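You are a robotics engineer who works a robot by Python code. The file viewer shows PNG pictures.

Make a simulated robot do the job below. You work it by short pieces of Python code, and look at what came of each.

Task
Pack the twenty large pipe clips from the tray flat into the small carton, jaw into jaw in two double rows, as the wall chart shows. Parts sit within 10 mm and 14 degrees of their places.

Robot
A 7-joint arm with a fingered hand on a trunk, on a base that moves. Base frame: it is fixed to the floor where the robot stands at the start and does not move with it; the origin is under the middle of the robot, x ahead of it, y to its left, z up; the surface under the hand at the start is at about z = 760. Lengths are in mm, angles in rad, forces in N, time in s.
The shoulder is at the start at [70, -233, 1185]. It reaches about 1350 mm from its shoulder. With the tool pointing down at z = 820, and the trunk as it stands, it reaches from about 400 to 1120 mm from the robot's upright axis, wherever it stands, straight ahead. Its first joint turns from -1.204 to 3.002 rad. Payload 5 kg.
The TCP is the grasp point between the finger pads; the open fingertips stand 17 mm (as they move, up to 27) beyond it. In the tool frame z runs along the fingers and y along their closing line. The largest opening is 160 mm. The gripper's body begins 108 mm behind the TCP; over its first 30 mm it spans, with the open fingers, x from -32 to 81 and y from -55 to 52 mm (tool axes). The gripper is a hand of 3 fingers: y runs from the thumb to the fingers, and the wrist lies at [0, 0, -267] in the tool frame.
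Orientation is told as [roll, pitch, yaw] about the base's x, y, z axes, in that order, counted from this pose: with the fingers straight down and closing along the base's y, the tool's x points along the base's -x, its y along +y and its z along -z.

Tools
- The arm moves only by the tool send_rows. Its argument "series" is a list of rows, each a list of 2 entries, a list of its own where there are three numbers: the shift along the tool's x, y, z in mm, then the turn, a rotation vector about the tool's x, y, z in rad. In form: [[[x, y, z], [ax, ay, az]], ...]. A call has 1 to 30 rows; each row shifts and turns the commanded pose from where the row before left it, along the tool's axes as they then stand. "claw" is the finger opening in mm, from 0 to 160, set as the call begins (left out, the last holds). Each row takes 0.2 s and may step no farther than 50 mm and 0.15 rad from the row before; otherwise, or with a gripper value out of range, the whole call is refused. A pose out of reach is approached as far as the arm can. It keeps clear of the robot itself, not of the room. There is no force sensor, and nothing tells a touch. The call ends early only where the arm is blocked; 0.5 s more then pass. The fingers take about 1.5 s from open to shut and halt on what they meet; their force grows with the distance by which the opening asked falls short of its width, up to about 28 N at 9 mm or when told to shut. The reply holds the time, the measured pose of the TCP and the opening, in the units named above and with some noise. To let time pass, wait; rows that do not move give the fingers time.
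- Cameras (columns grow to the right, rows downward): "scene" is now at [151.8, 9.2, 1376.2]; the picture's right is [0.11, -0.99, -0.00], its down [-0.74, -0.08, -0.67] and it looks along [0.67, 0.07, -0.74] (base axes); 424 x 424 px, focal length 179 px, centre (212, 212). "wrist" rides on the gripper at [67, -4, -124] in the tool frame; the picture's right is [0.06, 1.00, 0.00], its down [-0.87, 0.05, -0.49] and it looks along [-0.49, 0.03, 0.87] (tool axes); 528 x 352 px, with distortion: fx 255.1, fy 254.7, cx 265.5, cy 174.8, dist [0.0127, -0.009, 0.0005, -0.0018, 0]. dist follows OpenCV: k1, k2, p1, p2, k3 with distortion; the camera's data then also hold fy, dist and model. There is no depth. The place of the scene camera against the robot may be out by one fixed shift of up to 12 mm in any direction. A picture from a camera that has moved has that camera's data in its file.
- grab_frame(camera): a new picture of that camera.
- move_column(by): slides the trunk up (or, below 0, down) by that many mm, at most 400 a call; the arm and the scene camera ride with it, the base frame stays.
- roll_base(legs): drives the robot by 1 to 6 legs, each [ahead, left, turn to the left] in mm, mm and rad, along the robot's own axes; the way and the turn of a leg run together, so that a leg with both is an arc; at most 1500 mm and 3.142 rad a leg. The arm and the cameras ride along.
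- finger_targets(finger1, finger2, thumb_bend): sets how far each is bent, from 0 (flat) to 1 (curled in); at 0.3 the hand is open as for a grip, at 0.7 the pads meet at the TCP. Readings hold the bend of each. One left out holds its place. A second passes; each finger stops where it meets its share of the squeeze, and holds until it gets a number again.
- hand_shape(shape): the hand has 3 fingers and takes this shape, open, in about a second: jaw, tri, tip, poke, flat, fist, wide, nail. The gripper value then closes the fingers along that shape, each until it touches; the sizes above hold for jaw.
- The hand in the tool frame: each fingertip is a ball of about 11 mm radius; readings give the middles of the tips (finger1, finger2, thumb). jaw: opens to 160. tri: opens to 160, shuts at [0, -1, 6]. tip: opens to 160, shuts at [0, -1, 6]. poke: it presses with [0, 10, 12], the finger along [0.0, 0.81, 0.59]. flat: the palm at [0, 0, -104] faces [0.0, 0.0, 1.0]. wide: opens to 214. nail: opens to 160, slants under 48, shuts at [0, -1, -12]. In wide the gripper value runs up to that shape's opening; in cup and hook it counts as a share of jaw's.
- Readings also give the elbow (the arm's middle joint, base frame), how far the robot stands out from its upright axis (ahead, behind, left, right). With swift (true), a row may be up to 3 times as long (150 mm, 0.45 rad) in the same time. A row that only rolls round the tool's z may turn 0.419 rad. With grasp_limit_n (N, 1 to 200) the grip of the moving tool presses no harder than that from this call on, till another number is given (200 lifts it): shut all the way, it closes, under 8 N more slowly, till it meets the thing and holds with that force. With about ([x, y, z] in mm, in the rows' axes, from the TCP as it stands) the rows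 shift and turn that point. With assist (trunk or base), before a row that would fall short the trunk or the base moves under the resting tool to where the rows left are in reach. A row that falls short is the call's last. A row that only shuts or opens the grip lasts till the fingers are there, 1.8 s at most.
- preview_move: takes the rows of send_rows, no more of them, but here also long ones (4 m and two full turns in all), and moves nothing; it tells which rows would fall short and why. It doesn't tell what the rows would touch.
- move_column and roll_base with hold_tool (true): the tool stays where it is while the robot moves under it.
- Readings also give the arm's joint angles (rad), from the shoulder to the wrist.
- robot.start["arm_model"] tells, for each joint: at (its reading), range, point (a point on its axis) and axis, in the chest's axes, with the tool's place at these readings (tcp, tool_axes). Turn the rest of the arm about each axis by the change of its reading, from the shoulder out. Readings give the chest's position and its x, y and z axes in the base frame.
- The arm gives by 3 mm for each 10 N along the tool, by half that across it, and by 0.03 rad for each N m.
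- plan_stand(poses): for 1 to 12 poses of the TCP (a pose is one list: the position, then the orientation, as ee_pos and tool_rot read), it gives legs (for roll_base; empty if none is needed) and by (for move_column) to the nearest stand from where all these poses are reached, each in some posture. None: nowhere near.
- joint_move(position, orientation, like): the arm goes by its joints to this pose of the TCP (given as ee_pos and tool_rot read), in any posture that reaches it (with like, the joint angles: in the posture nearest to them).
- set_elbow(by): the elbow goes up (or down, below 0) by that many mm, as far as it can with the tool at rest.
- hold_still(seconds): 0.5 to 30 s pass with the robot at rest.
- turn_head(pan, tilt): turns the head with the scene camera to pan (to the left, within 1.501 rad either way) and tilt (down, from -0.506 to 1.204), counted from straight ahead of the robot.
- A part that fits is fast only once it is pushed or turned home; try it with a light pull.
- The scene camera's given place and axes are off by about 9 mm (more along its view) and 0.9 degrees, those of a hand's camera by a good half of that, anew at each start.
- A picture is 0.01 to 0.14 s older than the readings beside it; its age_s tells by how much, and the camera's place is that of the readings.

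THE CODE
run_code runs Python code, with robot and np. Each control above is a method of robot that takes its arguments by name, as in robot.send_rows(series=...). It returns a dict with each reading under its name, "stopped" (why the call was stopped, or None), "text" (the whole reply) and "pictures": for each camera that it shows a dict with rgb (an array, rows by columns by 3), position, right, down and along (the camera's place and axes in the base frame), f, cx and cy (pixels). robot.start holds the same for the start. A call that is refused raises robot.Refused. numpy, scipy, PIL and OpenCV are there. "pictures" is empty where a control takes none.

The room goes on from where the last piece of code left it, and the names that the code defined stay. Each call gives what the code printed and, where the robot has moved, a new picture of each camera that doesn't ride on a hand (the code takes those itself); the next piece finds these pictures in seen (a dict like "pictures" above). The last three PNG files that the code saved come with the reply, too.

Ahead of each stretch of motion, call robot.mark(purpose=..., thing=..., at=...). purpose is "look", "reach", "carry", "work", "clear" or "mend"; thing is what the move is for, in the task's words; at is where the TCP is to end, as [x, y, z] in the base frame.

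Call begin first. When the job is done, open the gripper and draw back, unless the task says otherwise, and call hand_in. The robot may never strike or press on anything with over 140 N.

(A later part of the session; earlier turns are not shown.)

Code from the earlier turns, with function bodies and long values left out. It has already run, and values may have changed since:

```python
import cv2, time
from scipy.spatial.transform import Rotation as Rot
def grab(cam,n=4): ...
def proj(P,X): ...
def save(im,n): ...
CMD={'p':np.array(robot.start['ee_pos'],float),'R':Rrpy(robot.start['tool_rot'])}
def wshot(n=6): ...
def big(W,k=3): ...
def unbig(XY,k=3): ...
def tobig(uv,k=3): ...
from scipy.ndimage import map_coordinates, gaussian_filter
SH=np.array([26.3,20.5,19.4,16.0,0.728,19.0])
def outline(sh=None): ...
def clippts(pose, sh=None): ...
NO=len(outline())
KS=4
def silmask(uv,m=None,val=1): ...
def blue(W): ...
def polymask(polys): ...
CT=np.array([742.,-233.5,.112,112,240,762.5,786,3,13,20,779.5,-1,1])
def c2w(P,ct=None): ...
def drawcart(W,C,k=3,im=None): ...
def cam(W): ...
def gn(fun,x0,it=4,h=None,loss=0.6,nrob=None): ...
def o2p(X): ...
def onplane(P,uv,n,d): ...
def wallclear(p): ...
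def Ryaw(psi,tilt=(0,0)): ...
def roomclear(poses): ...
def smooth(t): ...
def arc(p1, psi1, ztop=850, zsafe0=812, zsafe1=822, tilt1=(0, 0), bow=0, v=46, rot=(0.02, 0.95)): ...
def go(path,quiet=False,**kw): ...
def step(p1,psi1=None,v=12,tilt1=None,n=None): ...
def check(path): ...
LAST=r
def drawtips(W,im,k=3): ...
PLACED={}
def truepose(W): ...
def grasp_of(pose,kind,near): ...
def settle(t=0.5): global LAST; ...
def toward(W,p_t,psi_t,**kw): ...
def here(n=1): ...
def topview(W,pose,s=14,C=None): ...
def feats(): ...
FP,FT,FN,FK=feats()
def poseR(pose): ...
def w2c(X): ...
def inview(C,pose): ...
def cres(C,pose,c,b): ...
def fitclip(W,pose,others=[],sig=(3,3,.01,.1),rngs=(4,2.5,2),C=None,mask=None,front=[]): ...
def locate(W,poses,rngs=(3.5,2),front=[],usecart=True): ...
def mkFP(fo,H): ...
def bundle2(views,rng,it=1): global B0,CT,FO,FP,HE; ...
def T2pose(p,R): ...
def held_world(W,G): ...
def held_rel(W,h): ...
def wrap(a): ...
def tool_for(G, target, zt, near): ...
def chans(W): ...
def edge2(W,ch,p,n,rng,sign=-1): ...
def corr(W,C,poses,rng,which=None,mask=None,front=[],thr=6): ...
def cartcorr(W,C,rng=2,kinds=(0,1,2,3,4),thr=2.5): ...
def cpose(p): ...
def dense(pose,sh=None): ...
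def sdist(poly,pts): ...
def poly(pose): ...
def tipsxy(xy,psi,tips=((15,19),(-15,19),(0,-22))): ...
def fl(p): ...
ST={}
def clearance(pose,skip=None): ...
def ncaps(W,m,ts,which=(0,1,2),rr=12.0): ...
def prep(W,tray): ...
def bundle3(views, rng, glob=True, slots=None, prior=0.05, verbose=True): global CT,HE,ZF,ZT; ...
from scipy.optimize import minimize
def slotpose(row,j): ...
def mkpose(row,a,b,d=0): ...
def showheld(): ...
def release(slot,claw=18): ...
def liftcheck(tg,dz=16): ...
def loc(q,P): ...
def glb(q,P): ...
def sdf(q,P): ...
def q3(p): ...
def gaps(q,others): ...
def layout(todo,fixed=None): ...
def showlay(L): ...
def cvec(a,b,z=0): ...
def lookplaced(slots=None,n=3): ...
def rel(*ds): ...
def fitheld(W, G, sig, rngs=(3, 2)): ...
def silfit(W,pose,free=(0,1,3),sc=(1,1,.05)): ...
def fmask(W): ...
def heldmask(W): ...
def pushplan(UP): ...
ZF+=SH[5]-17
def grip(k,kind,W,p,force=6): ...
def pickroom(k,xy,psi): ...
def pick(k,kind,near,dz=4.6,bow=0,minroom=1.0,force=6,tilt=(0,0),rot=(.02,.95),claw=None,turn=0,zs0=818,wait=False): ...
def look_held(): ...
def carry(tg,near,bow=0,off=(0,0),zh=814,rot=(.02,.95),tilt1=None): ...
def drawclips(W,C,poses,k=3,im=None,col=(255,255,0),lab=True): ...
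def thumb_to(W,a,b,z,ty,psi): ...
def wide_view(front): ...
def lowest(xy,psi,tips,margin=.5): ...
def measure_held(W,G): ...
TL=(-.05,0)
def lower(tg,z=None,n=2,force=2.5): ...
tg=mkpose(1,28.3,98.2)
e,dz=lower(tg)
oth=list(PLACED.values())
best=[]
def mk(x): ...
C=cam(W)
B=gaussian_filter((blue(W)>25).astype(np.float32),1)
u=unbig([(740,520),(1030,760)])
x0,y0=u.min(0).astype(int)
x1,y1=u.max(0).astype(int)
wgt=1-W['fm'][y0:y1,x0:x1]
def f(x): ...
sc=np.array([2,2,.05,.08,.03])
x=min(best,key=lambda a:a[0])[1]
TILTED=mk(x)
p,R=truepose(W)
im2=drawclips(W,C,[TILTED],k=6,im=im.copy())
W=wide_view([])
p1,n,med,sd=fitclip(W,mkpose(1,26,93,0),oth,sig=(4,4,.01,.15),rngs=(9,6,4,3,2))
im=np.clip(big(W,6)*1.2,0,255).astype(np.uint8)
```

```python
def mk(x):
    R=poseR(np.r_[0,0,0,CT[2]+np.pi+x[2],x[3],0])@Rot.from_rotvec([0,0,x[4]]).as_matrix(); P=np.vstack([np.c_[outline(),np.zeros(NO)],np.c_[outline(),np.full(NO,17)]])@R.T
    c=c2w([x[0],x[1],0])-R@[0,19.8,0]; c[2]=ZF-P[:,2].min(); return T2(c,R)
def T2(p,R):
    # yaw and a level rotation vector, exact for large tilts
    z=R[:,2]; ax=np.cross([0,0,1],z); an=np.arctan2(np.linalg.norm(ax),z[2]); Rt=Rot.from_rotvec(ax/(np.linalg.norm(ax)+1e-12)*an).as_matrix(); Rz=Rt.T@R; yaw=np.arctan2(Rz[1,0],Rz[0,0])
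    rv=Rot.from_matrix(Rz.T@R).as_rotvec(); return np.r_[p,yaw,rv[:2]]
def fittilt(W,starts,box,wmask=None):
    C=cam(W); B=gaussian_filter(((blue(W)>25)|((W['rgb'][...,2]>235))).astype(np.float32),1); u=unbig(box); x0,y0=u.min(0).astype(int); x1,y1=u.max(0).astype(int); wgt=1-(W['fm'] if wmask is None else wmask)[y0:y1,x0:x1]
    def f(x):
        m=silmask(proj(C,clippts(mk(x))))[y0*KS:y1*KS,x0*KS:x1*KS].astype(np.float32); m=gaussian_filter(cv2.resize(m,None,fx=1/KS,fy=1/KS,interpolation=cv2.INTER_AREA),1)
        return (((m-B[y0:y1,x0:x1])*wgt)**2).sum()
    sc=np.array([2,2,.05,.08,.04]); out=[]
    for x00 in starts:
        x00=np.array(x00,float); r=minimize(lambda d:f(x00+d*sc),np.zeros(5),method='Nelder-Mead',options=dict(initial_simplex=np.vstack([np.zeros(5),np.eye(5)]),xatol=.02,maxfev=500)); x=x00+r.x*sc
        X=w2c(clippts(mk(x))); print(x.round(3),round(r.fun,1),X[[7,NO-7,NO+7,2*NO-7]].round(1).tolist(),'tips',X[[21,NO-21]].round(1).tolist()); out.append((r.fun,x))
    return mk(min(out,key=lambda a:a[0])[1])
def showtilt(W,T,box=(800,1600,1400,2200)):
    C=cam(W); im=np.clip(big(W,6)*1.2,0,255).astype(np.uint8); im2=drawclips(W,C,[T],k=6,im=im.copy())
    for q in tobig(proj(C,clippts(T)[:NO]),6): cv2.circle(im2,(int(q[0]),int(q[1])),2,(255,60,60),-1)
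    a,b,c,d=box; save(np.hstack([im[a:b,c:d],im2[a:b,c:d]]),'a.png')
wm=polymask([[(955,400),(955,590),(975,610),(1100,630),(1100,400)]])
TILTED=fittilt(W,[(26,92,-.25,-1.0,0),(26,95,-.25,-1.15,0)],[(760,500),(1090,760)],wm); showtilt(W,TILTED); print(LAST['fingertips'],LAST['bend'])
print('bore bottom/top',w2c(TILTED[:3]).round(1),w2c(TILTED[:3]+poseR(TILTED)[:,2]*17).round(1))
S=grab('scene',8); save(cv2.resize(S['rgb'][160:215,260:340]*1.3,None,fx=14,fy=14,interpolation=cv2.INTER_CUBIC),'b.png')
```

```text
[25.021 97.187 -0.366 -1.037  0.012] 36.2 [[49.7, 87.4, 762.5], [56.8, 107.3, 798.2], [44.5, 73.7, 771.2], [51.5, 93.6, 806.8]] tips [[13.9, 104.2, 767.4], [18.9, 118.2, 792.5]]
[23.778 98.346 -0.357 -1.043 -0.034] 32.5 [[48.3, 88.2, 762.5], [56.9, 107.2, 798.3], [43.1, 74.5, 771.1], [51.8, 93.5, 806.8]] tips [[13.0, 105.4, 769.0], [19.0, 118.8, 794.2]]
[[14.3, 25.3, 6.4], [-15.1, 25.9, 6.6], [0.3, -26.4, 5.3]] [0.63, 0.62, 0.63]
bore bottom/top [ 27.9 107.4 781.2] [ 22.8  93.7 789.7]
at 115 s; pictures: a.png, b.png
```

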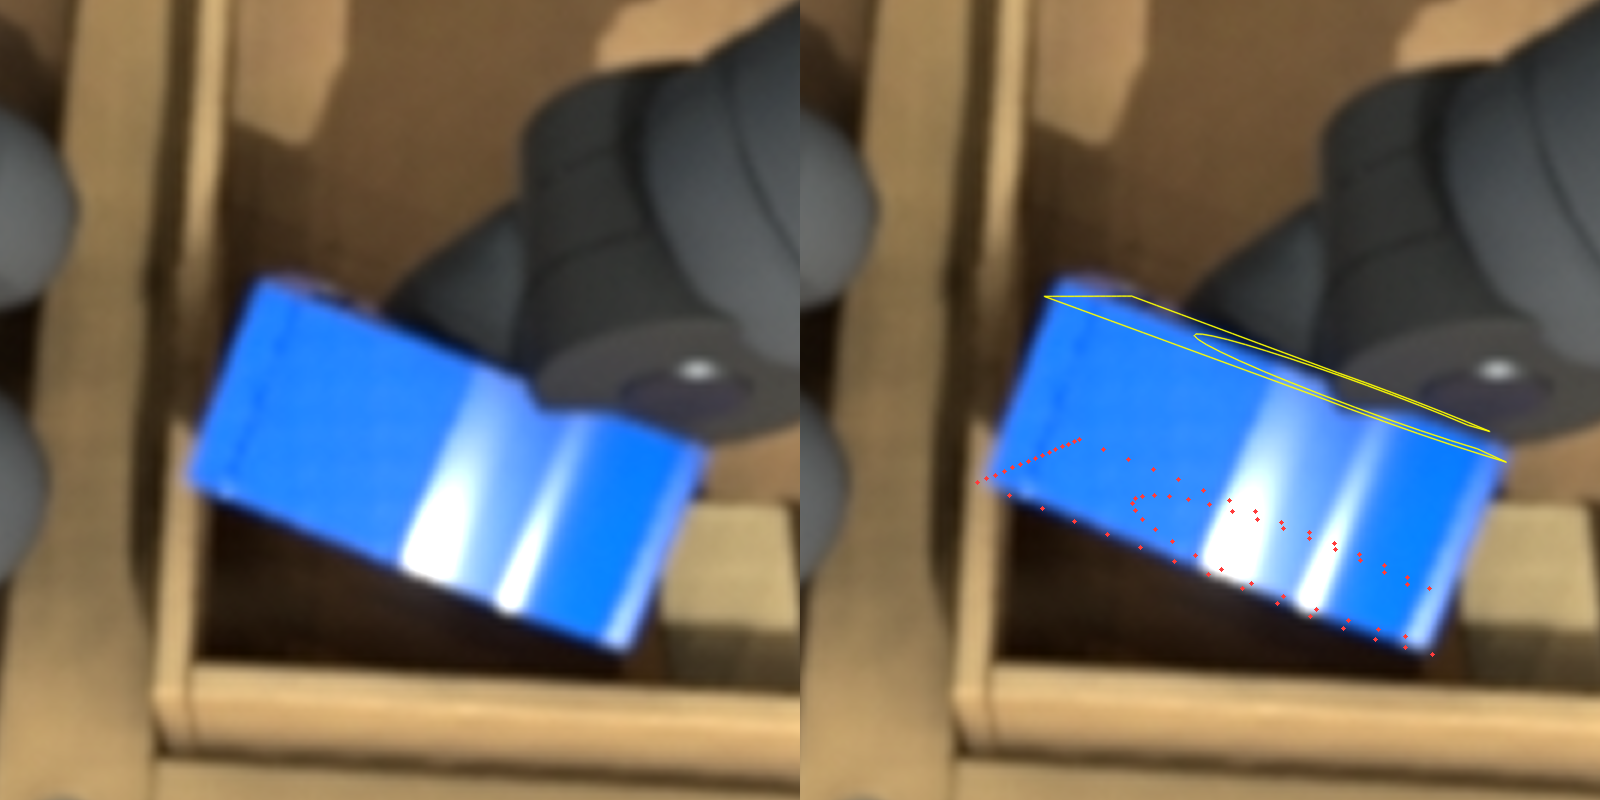

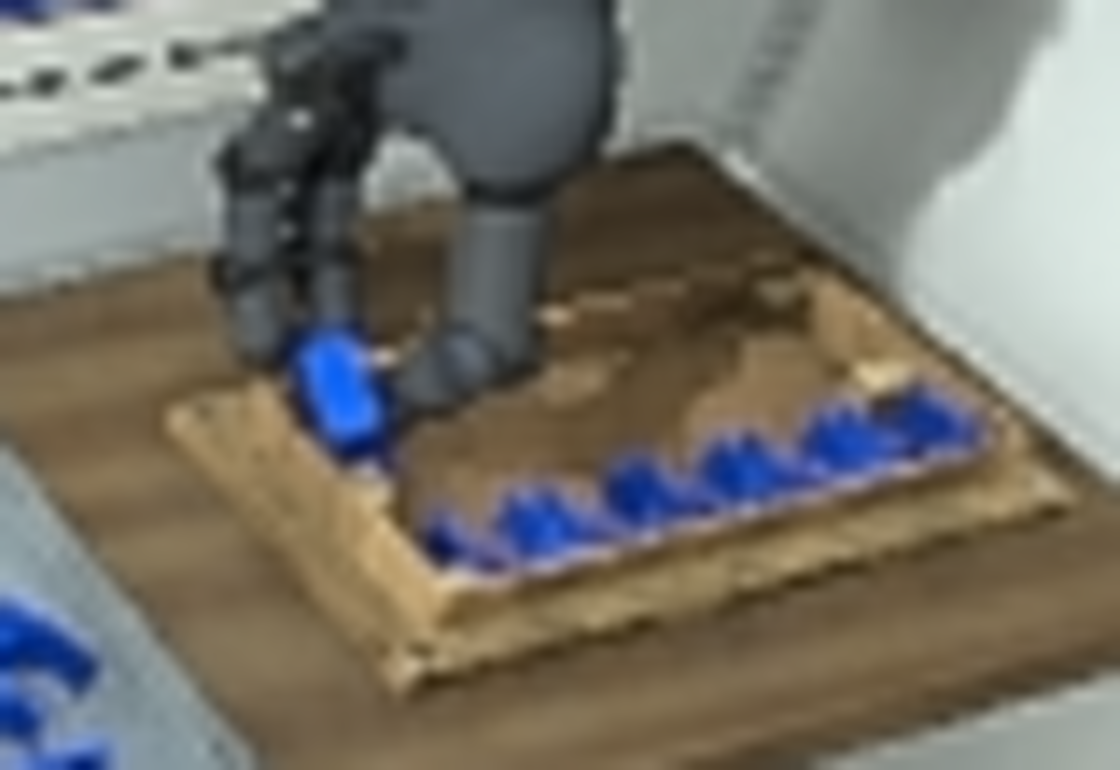

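```python
go(rel((-1,-1,5),(-3,-7,10),(-5,-13,18),(-5,-13,32),(-5,-4,43)),quiet=True); settle()
W=wide_view([]); im=np.clip(big(W,3)*1.2,0,255).astype(np.uint8); save(drawcart(W,cam(W),im=im),'a.png')
```

```text
(470, 0.27) tips [[75.0, 97.7, 827.0], [75.6, 68.3, 826.8], [21.9, 82.9, 825.8]] tool-cmd [1.5 2.8 1.2]
at 117 s; pictures: scene, a.png
```

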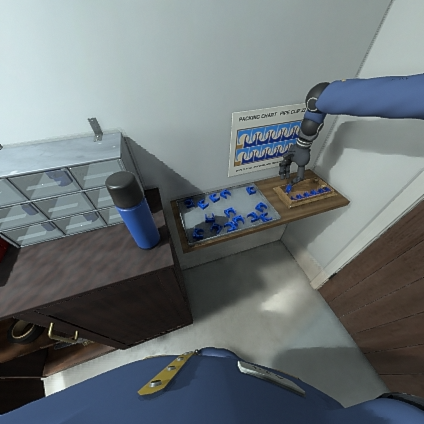

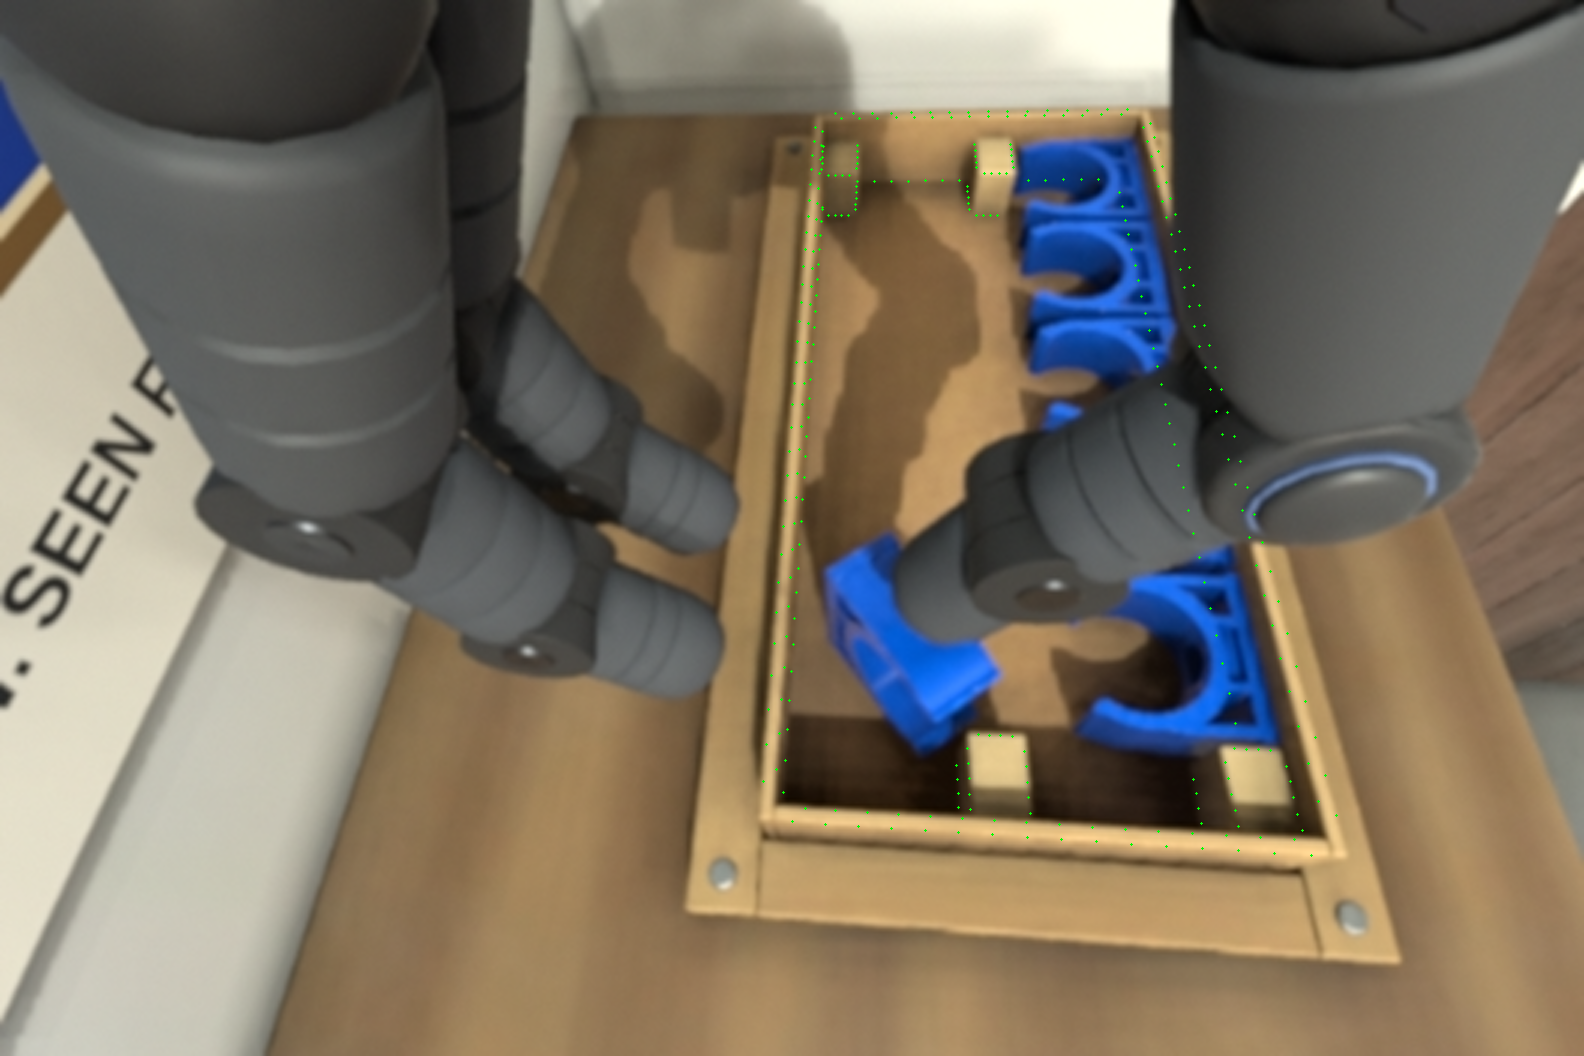

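```python
wm=polymask([[(890,560),(895,615),(930,645),(985,635),(1130,620),(1130,400),(960,430),(960,500)]])
TILTED=fittilt(W,[(30,97,-.85,-np.pi/2,-.06),(30,95,-.75,-np.pi/2,-.06)],[(790,500),(1040,790)],wm); showtilt(W,TILTED,(900,1700,1450,2250))
X=w2c(clippts(TILTED)); print('bore bottom/top',w2c(TILTED[:3]).round(1),w2c(TILTED[:3]+poseR(TILTED)[:,2]*17).round(1))
```

```text
[29.652 93.204 -0.916 -1.575 -0.015] 23.7 [[45.8, 72.2, 762.6], [46.0, 71.6, 804.0], [32.3, 61.8, 762.5], [32.6, 61.2, 803.9]] tips [[21.9, 103.3, 769.3], [22.1, 102.9, 798.4]]
[29.885 92.404 -0.9   -1.574  0.017] 31.3 [[46.4, 71.6, 762.6], [45.9, 72.0, 804.0], [33.1, 61.0, 762.5], [32.5, 61.5, 803.9]] tips [[21.9, 102.5, 768.0], [21.5, 102.8, 797.2]]
bore bottom/top [ 29.8  92.9 783.7] [ 16.3  82.6 783.6]
at 117 s; pictures: a.png
```

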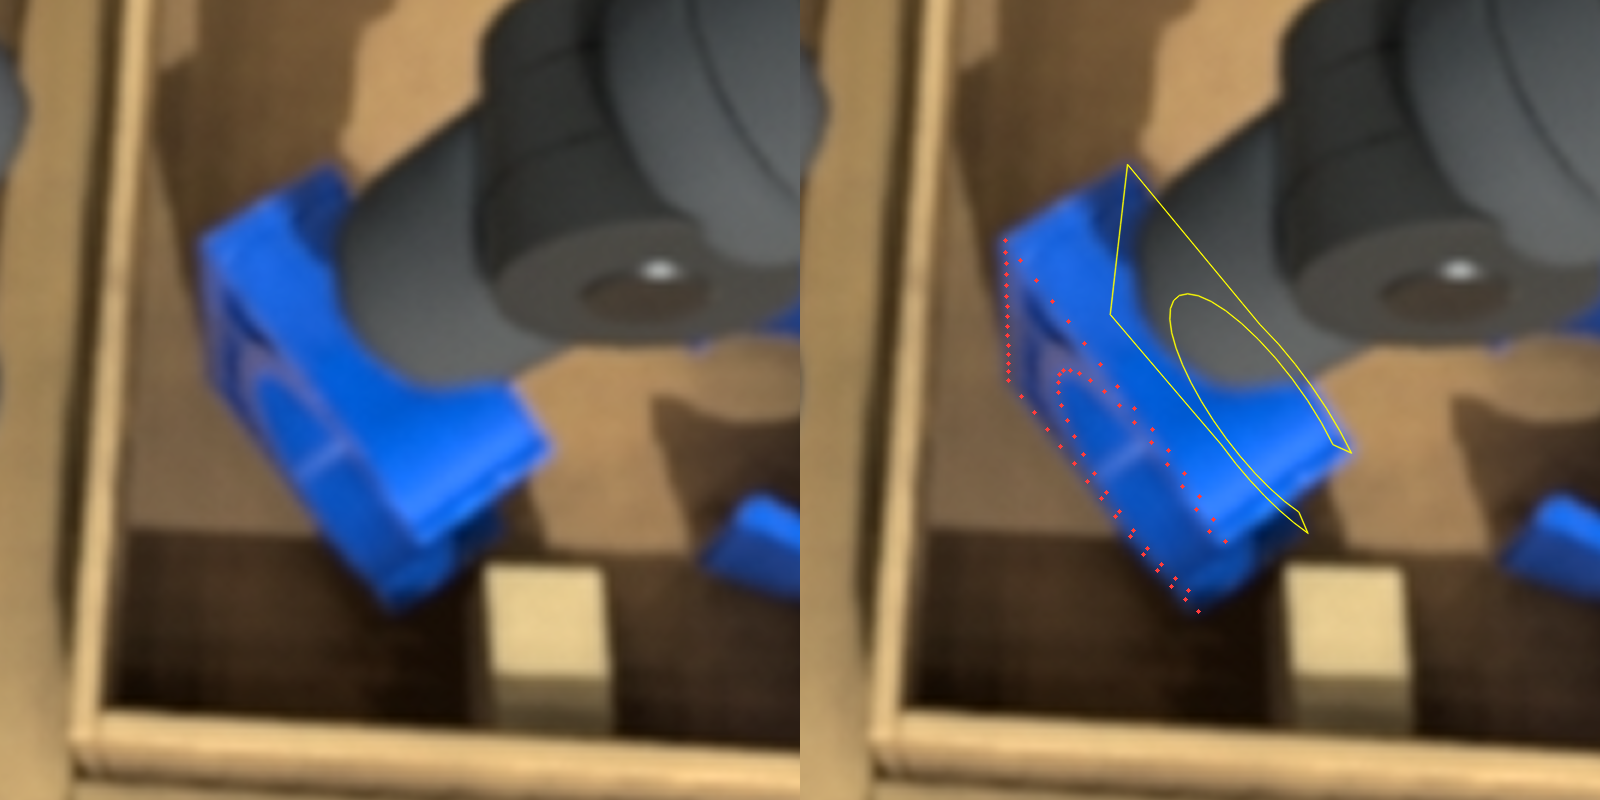

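```python
W=wshot(4); save(big(W,2),'a.png')
S=grab('scene'); 
print(SH, LAST['fingertips'], LAST['opening'] if 'opening' in LAST else LAST.keys())
```

```text
[26.55 20.7  19.4  16.    0.72 17.  ] [[14.3, 25.3, 6.4], [-15.1, 25.9, 6.6], [-0.6, -27.8, 5.0]] dict_keys(['stopped', 'text', 'time', 'ee_pos', 'tool_rot', 'finger_gap', 'shape', 'bend', 'fingertips', 'joint angles', 'elbow', 'trunk travel left (down, up)', 'robot x, y, heading', 'stands out', 'chest position', 'chest axes', 'head pan, tilt', 'pictures'])
at 117 s; pictures: a.png
```

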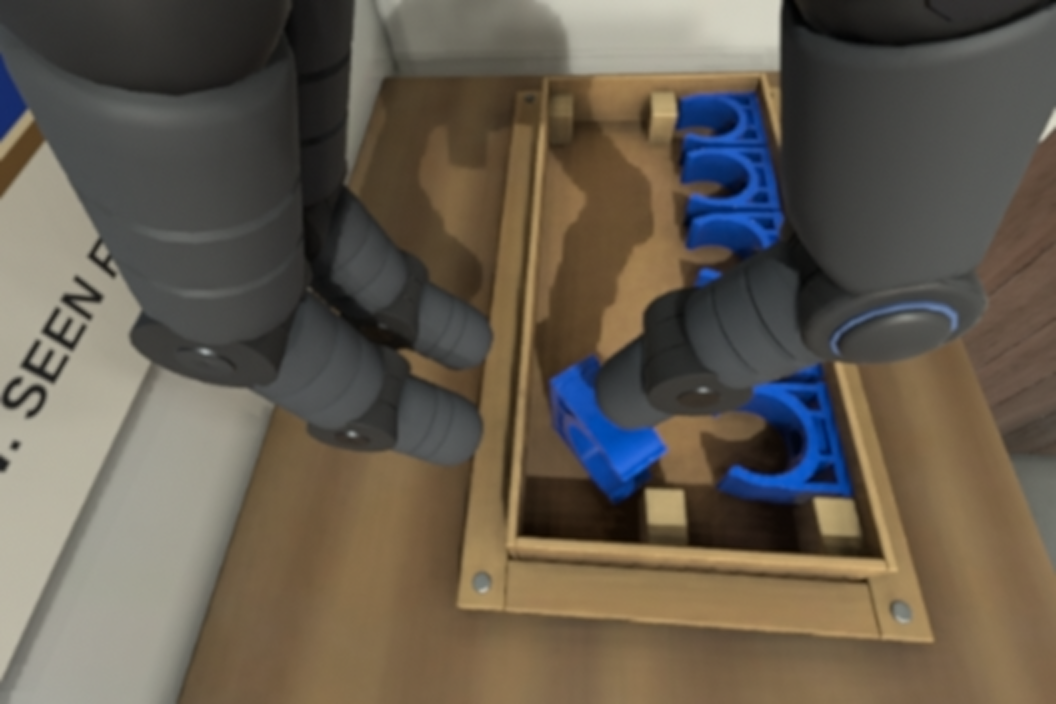

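```python
Rs=poseR(TILTED); print(Rs.round(3)); cs_=TILTED[:3]+Rs[:,2]*8.5; print(w2c(cs_), w2c(clippts(TILTED)).min(0), w2c(clippts(TILTED)).max(0))
print(FK.shape, np.unique(FK))
```

```text
[[-0.705 -0.007 -0.709]
 [ 0.709  0.013 -0.705]
 [ 0.015 -1.    -0.004]]
[ 23.02135449  87.74985033 783.63471242] [  8.40719768  61.22889558 762.51698599] [ 46.04901136 103.27514806 803.98169379]
(178,) [0 1 2 3]
at 117 s; pictures: none, as the robot has not moved
```

```python
def standgrip(T):
    R=poseR(T); c=T[:3]+R[:,2]*8.5; u=-R[:,2].copy(); u[2]=0; u/=np.linalg.norm(u); m=np.array([-u[1],u[0],0]); psi=np.arctan2(-u[0],u[1])
    p=c-4.2*m+1.1*u; p[2]=806.8; return p,psi
pg,psig=standgrip(TILTED); print(pg,np.degrees(psig),w2c(pg))
tl_=(0,-.15); Rg=Ryaw(psig,tl_)
for t in [(15,22,6.6),(-15,22,6.4),(0,-24.5,5.1)]: print(w2c(pg+Rg@np.array(t)).round(1))
BIASV=np.array([1.0,1.8,1.0])
path=step(pg+[0,0,21]-BIASV,psig,tilt1=tl_,n=6); assert check(path)
robot.mark(purpose='mend',thing='pipe clip standing in the small carton',at=fl(pg)); go(path,quiet=True,claw=23.5,grasp_limit_n=5)
W=wide_view([]); print(LAST['fingertips'])
im=drawtips(W,drawclips(W,cam(W),[TILTED]+list(PLACED.values()),lab=False,im=np.clip(big(W)*1.2,0,255).astype(np.uint8))); save(im,'a.png')
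```

```text
[ 760.04334181 -139.52029707  806.8       ] -45.144201318511136 [ 26.45185955  85.08871616 806.8       ]
[ 35.5 109.5 798. ]
[ 53.5  86.  802.7]
[  7.5  69.6 801.8]
rows 6 every row is in reach clear front/side/cab [6.60e+01 2.31e+02 1.00e+09]
Traceback (most recent call last):
  File "code77", line 9, in <module>
    robot.mark(purpose='mend',thing='pipe clip standing in the small carton',at=fl(pg)); go(path,quiet=True,claw=23.5,grasp_limit_n=5)
                                                                                         ~~^^^^^^^^^^^^^^^^^^^^^^^^^^^^^^^^^^^^^^^^^^^
  File "code21", line 30, in go
    r=send(pr[i:i+30],quiet=quiet,**kw); j=min(i+30,len(pr))-1; CMD['psi'],CMD['tilt']=path[j][2],path[j][3]
  File "code11", line 7, in send
    r=robot.send_rows(series=mkrows(poses),**kw)
Refused: row 1 steps farther than a row can; nothing moved
at 117 s; pictures: scene
```

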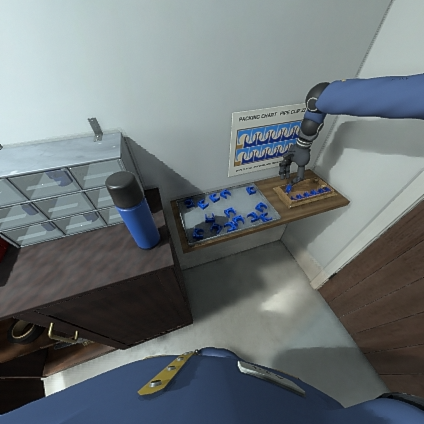

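```python
path=step(pg+[0,0,21]-BIASV,psig,tilt1=tl_,n=7); assert check(path)
go(path,quiet=True,claw=23.5,grasp_limit_n=5)
W=wide_view([]); print(LAST['fingertips'])
im=drawtips(W,drawclips(W,cam(W),[TILTED]+list(PLACED.values()),lab=False,im=np.clip(big(W)*1.2,0,255).astype(np.uint8))); save(im,'a.png')
```

```text
rows 7 every row is in reach clear front/side/cab [6.50e+01 2.31e+02 1.00e+09]
(343, 0.23) tips [[36.4, 111.3, 818.8], [53.7, 88.2, 822.4], [8.8, 72.0, 822.8]] tool-cmd [1.1 3.4 1.1]
[[15.0, 22.5, 7.1], [-14.1, 22.3, 7.8], [0.0, -23.2, 5.0]]
at 119 s; pictures: scene, a.png
```

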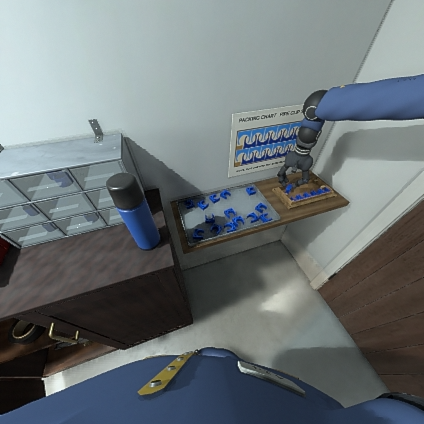

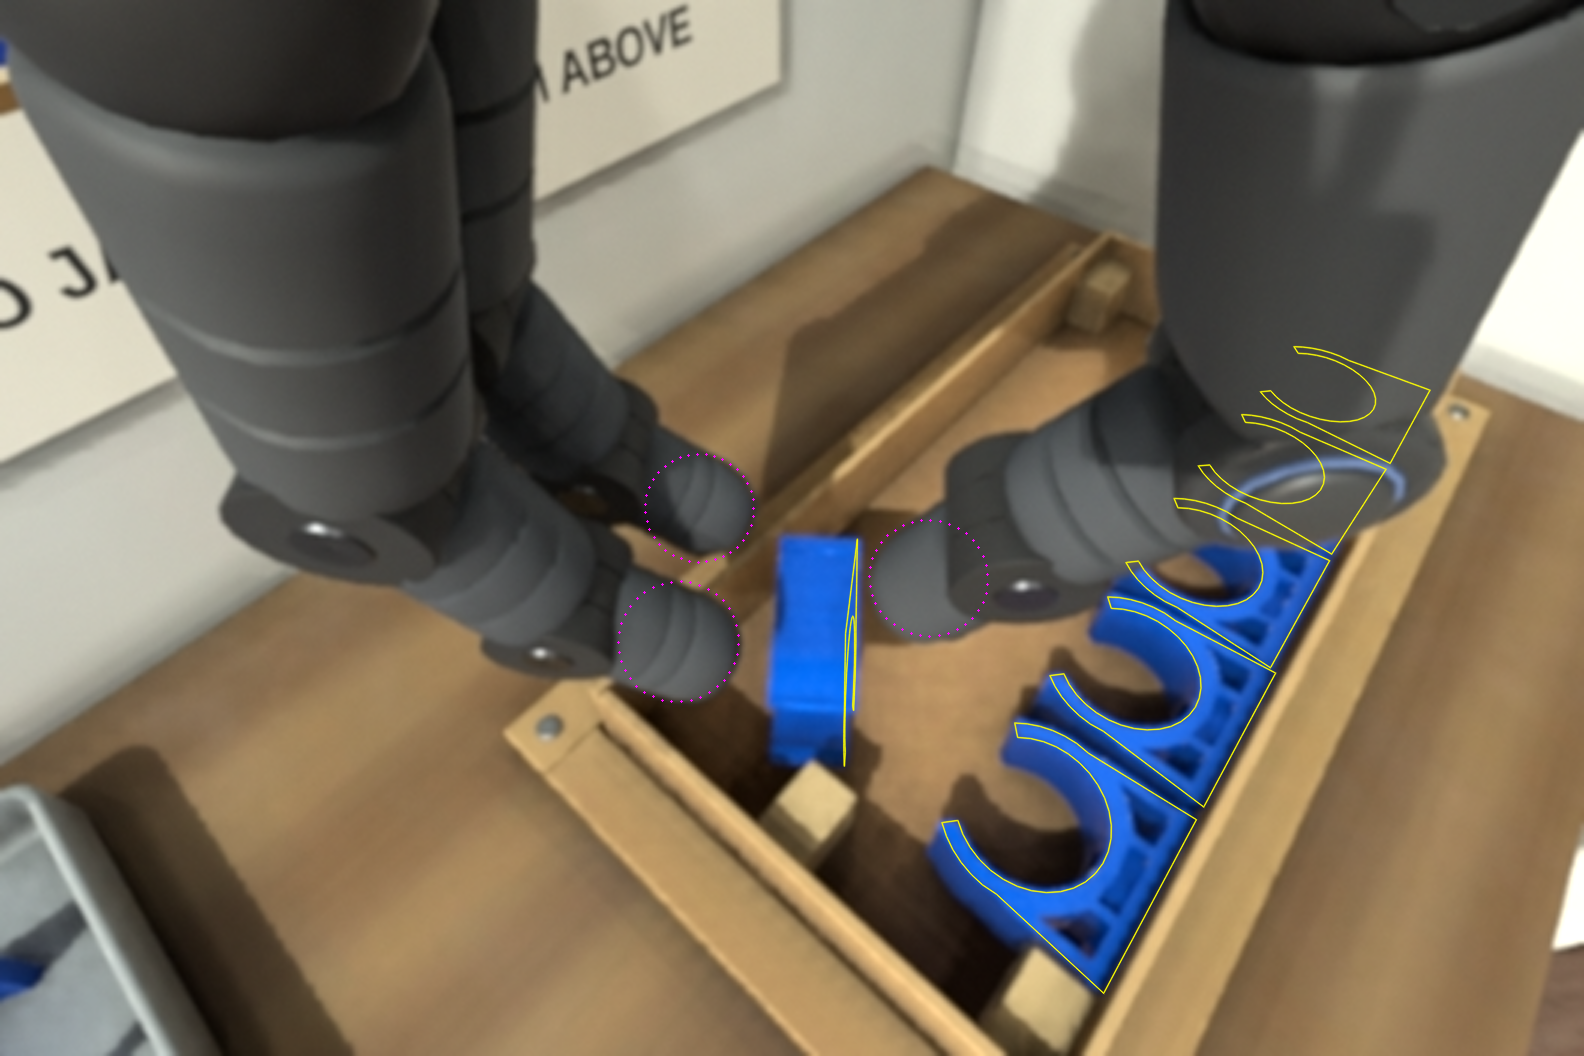

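```python
def fitstand(W,T0,box,free=(1,1,0,1,0)):
    C=cam(W); B=gaussian_filter(((blue(W)>25)|((W['rgb'][...,2]>235))).astype(np.float32),1); u=unbig(box); x0,y0=u.min(0).astype(int); x1,y1=u.max(0).astype(int); wgt=1-W['sm'][y0:y1,x0:x1]
    R0_=poseR(T0); c0=T0[:3]+R0_@[-7,0,8.5]; fr=np.nonzero(free)[0]; mm=R0_[:,0]
    def mk_(d):
        x=np.zeros(5); x[fr]=d; R=Rot.from_euler('z',x[3]*.04).as_matrix()@Rot.from_rotvec(mm*x[4]*.04).as_matrix()@R0_; return T2(c0+x[:3]*1.5-R@[-7,0,8.5],R)
    def f(d):
        m=silmask(proj(C,clippts(mk_(d))))[y0*KS:y1*KS,x0*KS:x1*KS].astype(np.float32); m=gaussian_filter(cv2.resize(m,None,fx=1/KS,fy=1/KS,interpolation=cv2.INTER_AREA),1)
        return (((m-B[y0:y1,x0:x1])*wgt)**2).sum()
    n=len(fr); r=minimize(f,np.zeros(n),method='Nelder-Mead',options=dict(initial_simplex=np.vstack([np.zeros(n),np.eye(n)]),xatol=.02,maxfev=400)); T=mk_(r.x)
    X=w2c(clippts(T)); print(r.x.round(2),round(r.fun,1),round(f(np.zeros(n)),1),X[[7,NO-7,NO+7,2*NO-7]].round(1).tolist()); return T
W['sm']=polymask([[(760,800),(810,755),(865,795),(820,870)]]).astype(np.float32)
T1=fitstand(W,TILTED,[(745,500),(890,790)]); showtilt(W,T1,box=(950,1650,1350,1950)); print(standgrip(T1),pg)
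```

```text
[-0.   -0.19 -0.22] 62.3 66.3 [[45.7, 71.7, 762.6], [45.9, 71.1, 804.0], [32.1, 61.5, 762.5], [32.3, 60.9, 803.9]]
(array([ 760.06107548, -139.80071706,  806.8       ]), np.float64(-0.7967734836189274)) [ 760.04334181 -139.52029707  806.8       ]
at 119 s; pictures: a.png
```

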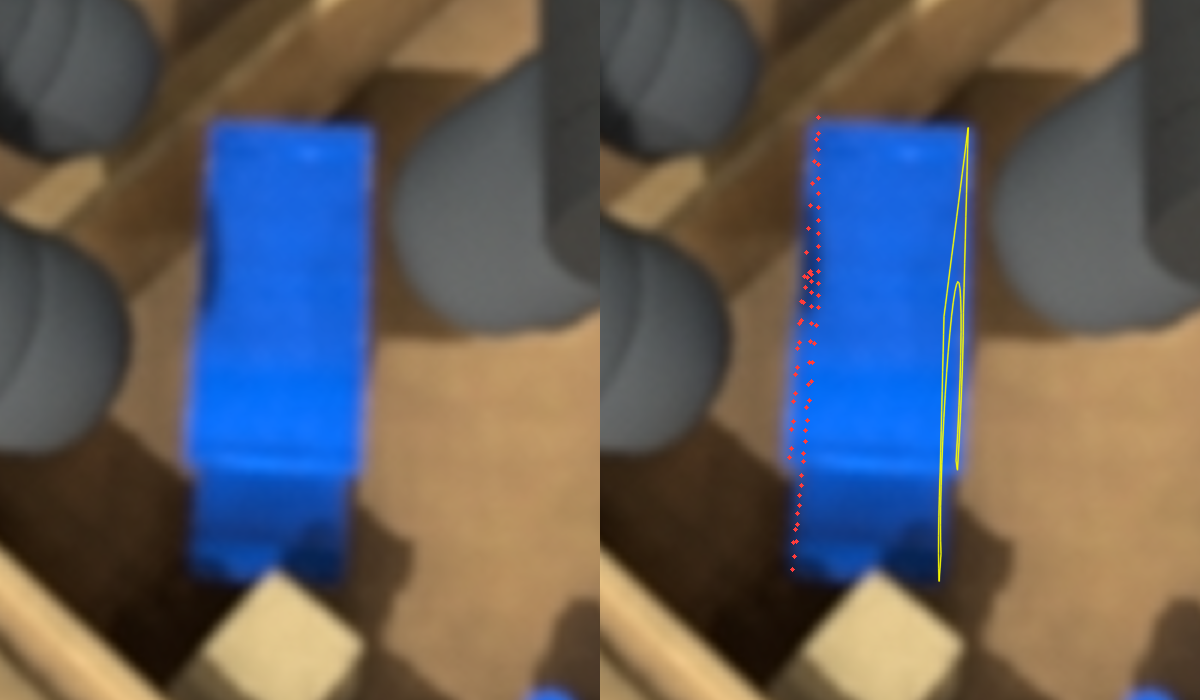

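```python
TILTED=T1; pg,psig=standgrip(TILTED); pg[2]=807.1
def descend(W,pt,psi,fr=(.25,.7,1.)):
    # the sideways correction is made in the first row, the rest goes straight down
    e=toward(W,pt,psi,n=1)[0]; z0=CMD['p'][2]
    return [(np.r_[e[0][:2],z0+(e[0][2]-z0)*f],e[1],e[2],e[3]) for f in fr]
go(descend(W,pg,psig),quiet=True)
W=wide_view([]); print(LAST['fingertips'],truepose(W)[0]-pg)
im=drawtips(W,drawclips(W,cam(W),[TILTED]+list(PLACED.values()),lab=False,im=np.clip(big(W)*1.2,0,255).astype(np.uint8))); save(im[200:,400:1400],'a.png')
```

```text
(295, 0.28) tips [[35.1, 108.5, 798.1], [52.4, 85.4, 801.7], [7.5, 69.3, 802.1]] tool-cmd [0.3 2.4 1.2]
[[15.0, 22.5, 7.1], [-14.1, 22.3, 7.8], [0.0, -23.2, 5.0]] [-0.82667821 -1.03822591  0.119948  ]
at 120 s; pictures: scene, a.png
```

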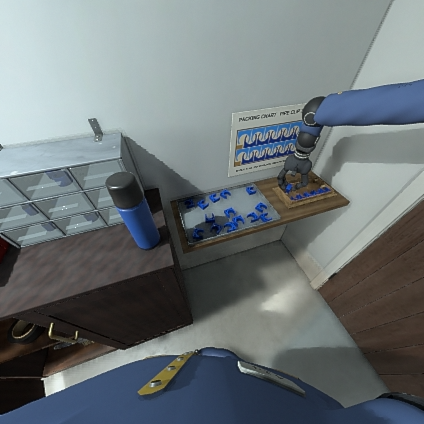

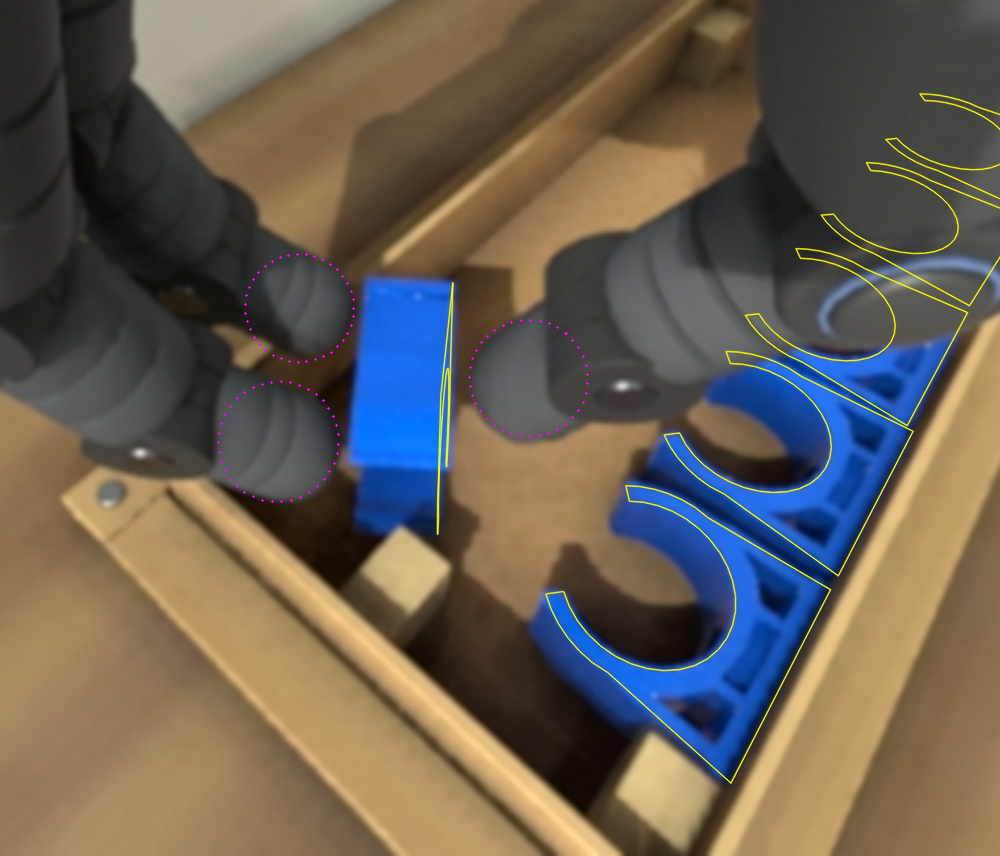

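```python
Wb=W
r=go(here(),quiet=True,claw=0,grasp_limit_n=4); print(r['finger_gap'],r['fingertips'])
W=wide_view([]); W['sm']=polymask([[(745,780),(800,725),(855,770),(800,850)]]).astype(np.float32)
T1=fitstand(W,TILTED,[(730,450),(880,760)],free=(1,1,0,1,1))
im=drawtips(W,drawclips(W,cam(W),[T1]+list(PLACED.values()),lab=False,im=np.clip(big(W)*1.2,0,255).astype(np.uint8))); save(im[200:,400:1400],'a.png')
```

```text
13.8 [[15.2, 18.3, 5.9], [-15.3, 17.3, 5.8], [-0.3, -18.6, 5.4]]
(294, 0.29) tips [[31.7, 106.5, 799.4], [49.1, 81.8, 804.0], [11.5, 72.0, 801.9]] tool-cmd [0.5 2.6 1.3]
[-0.16 -0.39  0.2   0.04] 146.2 177.2 [[45.4, 71.3, 762.6], [45.7, 70.7, 804.0], [31.9, 60.9, 762.5], [32.2, 60.4, 803.9]]
at 121 s; pictures: scene, a.png
```

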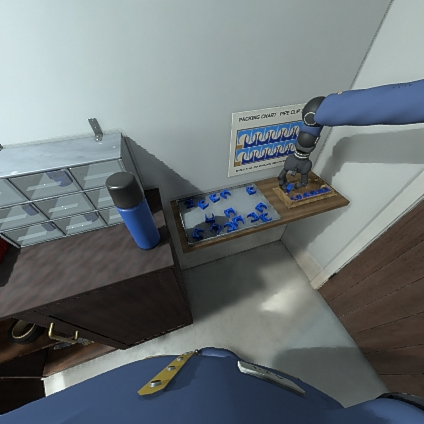

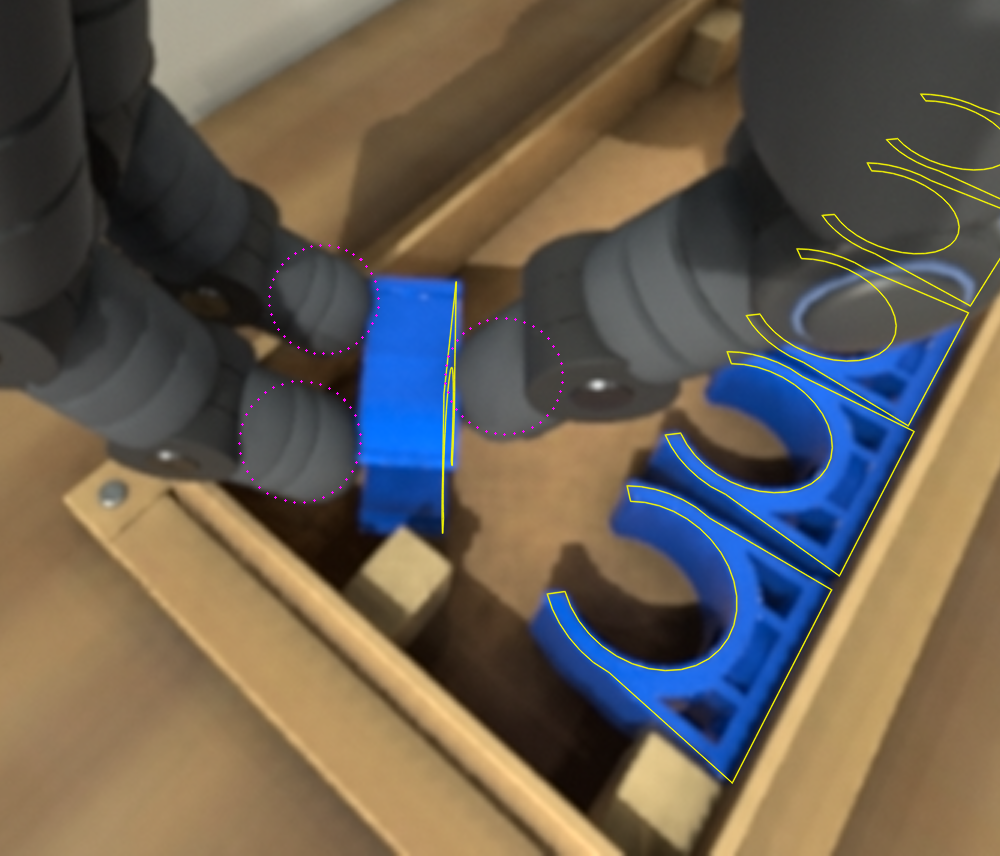

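```python
TILTED=T1; p,R=truepose(W); Rs=poseR(TILTED); Gs=(R.T@(TILTED[:3]-p),R.T@Rs)
u=-Rs[:,2]; ang=np.degrees(np.arctan2(u[1],u[0])-CT[2]); dpsi=np.radians(88.5-ang); corner=clippts(TILTED)[7]; print(ang,w2c(corner))
Rz_=Rot.from_euler('z',dpsi).as_matrix(); pt=c2w([52.8,62.5,corner[2]])+Rz_@(p-corner); d=pt-p; print(d,np.degrees(dpsi))
path=[]; fr=[0,.08,.24,.40,.56,.72,.87,.97,1,1]; zs=[2.5,3.5,3.5,3.5,3.5,3.5,3.5,3,1.5,0.2]
for f,z in zip(fr,zs):
    ps=CMD['psi']+dpsi*f; q=CMD['p']+d*f+[0,0,z]; path.append((q,Ryaw(ps,CMD['tilt']),ps,CMD['tilt'].copy()))
    X=w2c(clippts(T2(p+d*f+Ryaw(ps,CMD['tilt'])@Gs[0],Ryaw(ps,CMD['tilt'])@Gs[1]))); print(f,X[:,:2].min(0).round(1),X[:,:2].max(0).round(1))
assert check(path)
robot.mark(purpose='mend',thing='pipe clip standing in the small carton',at=fl(path[-1][0])); go(path,quiet=True); print(LAST['finger_gap'])
W=wide_view([]); W['sm']=np.zeros((352,528),np.float32); p,R=truepose(W); T0=T2(p+R@Gs[0],R@Gs[1]); print(w2c(clippts(T0))[[7,NO-7,NO+7,2*NO-7]].round(1))
T1=fitstand(W,T0,[(730,450),(880,760)],free=(1,1,0,1,1))
im=drawtips(W,drawclips(W,cam(W),[T1]+list(PLACED.values()),lab=False,im=np.clip(big(W)*1.2,0,255).astype(np.uint8))); save(im[200:,400:1400],'a.png')
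```

```text
37.4680594658175 [ 45.41552678  71.2815455  762.57154067]
[  8.39980568 -28.05073851  -0.        ] 51.0319405341825
0 [ 7.9 60.4] [ 45.7 102.2]
0.08 [ 7.7 58.6] [47.  99.6]
0.24 [ 7.8 55.4] [49.2 94. ]
0.4 [ 8.2 52.6] [51.  88.1]
0.56 [ 9.  50.2] [52.3 81.8]
0.72 [10.1 48.2] [53.1 75.3]
0.87 [11.6 46.5] [53.5 69. ]
0.97 [12.8 45.5] [53.4 64.7]
1 [13.1 45.2] [53.4 63.4]
1 [13.1 45.2] [53.4 63.4]
rows 10 every row is in reach clear front/side/cab [ 82. 196. 529.]
13.5
(257, 0.32) tips [[16.7, 74.8, 799.6], [46.8, 72.7, 804.2], [30.7, 37.4, 802.3]] tool-cmd [0.2 3.3 1.4]
[[ 52.6  63.  762.8]
 [ 53.3  63.  804.2]
 [ 52.   46.  762.8]
 [ 52.8  46.1 804.2]]
[-0.4  -0.02  0.13 -0.03] 43.1 54.1 [[51.9, 63.2, 762.8], [52.6, 63.2, 804.2], [51.5, 46.2, 762.8], [52.2, 46.2, 804.2]]
at 123 s; pictures: scene, a.png
```

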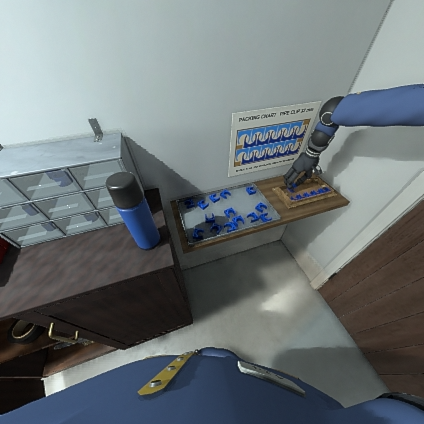

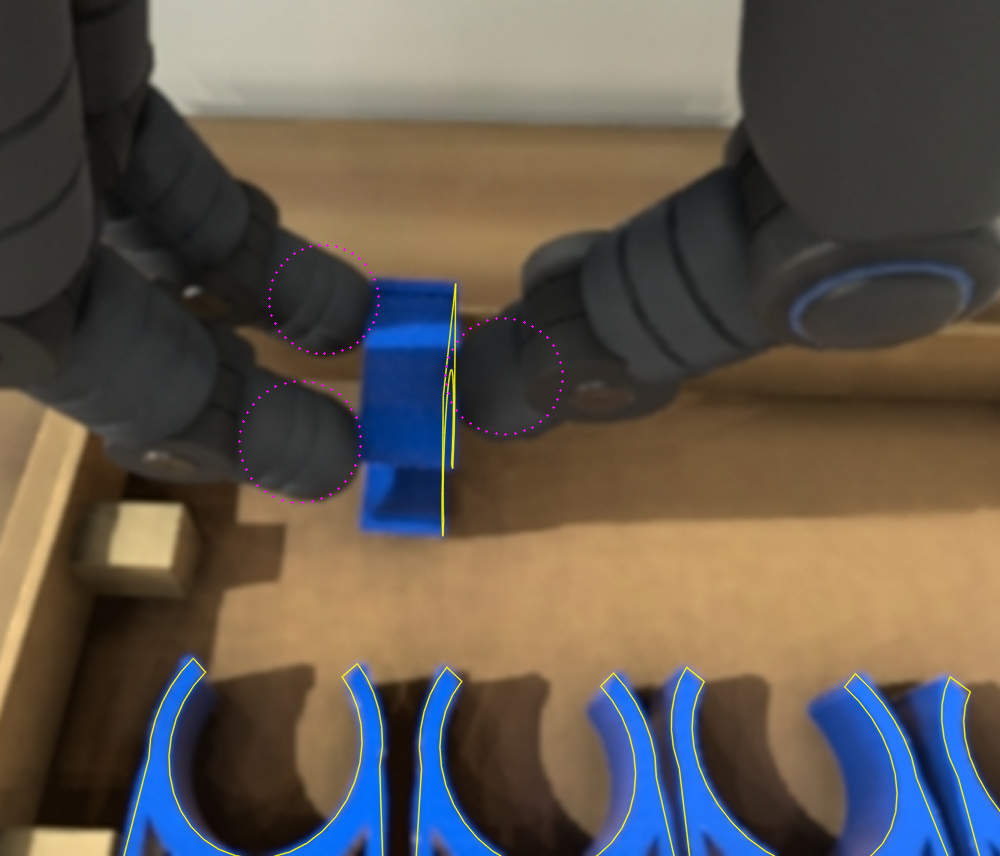

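```python
TILTED=T1; p,R=truepose(W); psi=CMD['psi']+np.radians(1); Rn=Ryaw(psi,TL); off=p-CMD['p']
def thumbcmd(a,b,z,Rn,off,ty=-36.5): return c2w([a,b,z])-Rn@[0,ty,5.1]-off
path=here(1)
for b,f in [(27,.5),(35,1),(43,1),(51,1),(58,1)]:
    ti=np.array([0,-.15])*(1-f)+np.array(TL)*f; Rn=Ryaw(psi,ti); path.append((thumbcmd(31.5,b,803.2,Rn,off),Rn,psi,ti))
    print([w2c(path[-1][0]+off+Rn@np.array(t)).round(1).tolist() for t in [(15,34.5,6.5),(-15,34.5,6.5)]])
assert check(path)
robot.mark(purpose='mend',thing='pipe clip standing in the small carton',at=fl(path[-1][0])); go(path,quiet=True,claw=48); print(LAST['fingertips'])
W=wide_view([]); p0=mkpose(1,25.6,84)
im=drawtips(W,drawclips(W,cam(W),[p0]+list(PLACED.values()),lab=False,im=np.clip(big(W)*1.2,0,255).astype(np.uint8))); save(im[200:,400:1400],'a.png')
```

```text
[[17.6, 98.2, 802.5], [47.5, 97.8, 804.7]]
[[17.5, 106.2, 805.4], [47.5, 105.8, 805.4]]
[[17.5, 114.2, 805.4], [47.5, 113.8, 805.4]]
[[17.5, 122.2, 805.4], [47.5, 121.8, 805.4]]
[[17.5, 129.2, 805.4], [47.5, 128.8, 805.4]]
rows 6 every row is in reach clear front/side/cab [ 91. 196. 533.]
[[15.3, 35.6, 6.5], [-14.8, 35.9, 6.4], [0.3, -36.1, 5.1]]
(239, 0.21) tips [[17.6, 129.8, 805.6], [47.7, 129.5, 805.9], [31.2, 57.9, 803.6]] tool-cmd [0.5 2.8 1.7]
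at 126 s; pictures: scene, a.png
```

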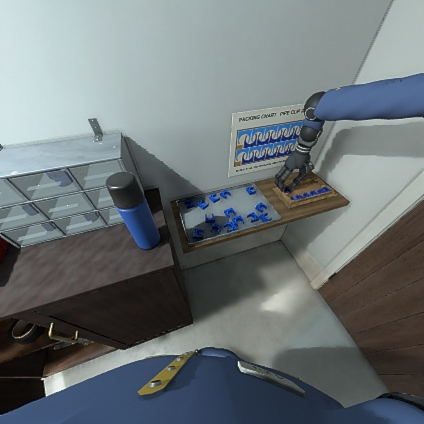

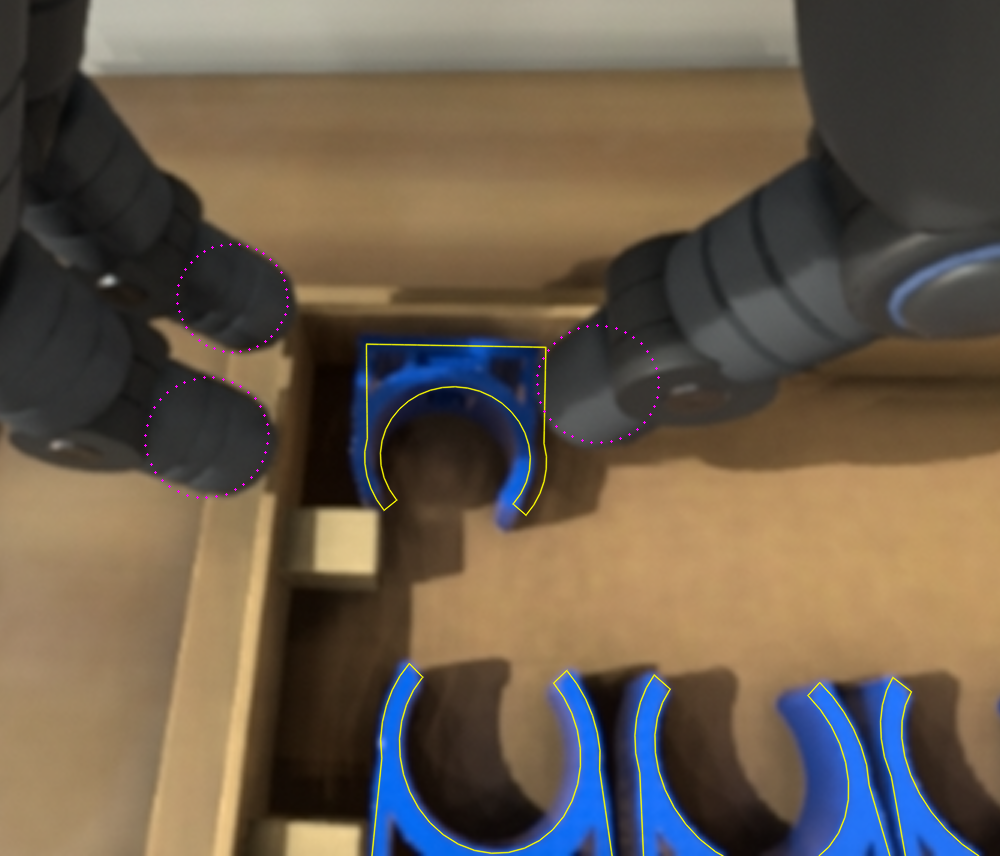

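```python
W=wide_view([]); oth=list(PLACED.values())
p1,n,med,sd=fitclip(W,mkpose(1,26.5,87.5),oth,rngs=(6,4,2.5,2)); p2,_,med2,_=fitclip(W,np.r_[p1,0,0],oth,sig=(2,2,2,.08,.08,.08)); print(cpose(p1).round(2),n,med,p2[2]-ZF,p2[4:],med2,clearance(p1))
im=drawclips(W,cam(W),[p1],k=6,lab=False,im=np.clip(big(W,6)*1.6,0,255).astype(np.uint8)); save(im[950:1650,1300:2100],'a.png')
```

```text
(241, 0.22) tips [[17.6, 129.8, 805.6], [47.7, 129.5, 805.9], [31.2, 57.9, 803.6]] tool-cmd [0.5 2.8 1.7]
[27.25 86.78 -2.34] 99 0.18 0.26692949037851577 [ 0.00197168 -0.01439324] 0.18 {'wall': 1.1, 'block': 1.9}
at 126 s; pictures: a.png
```

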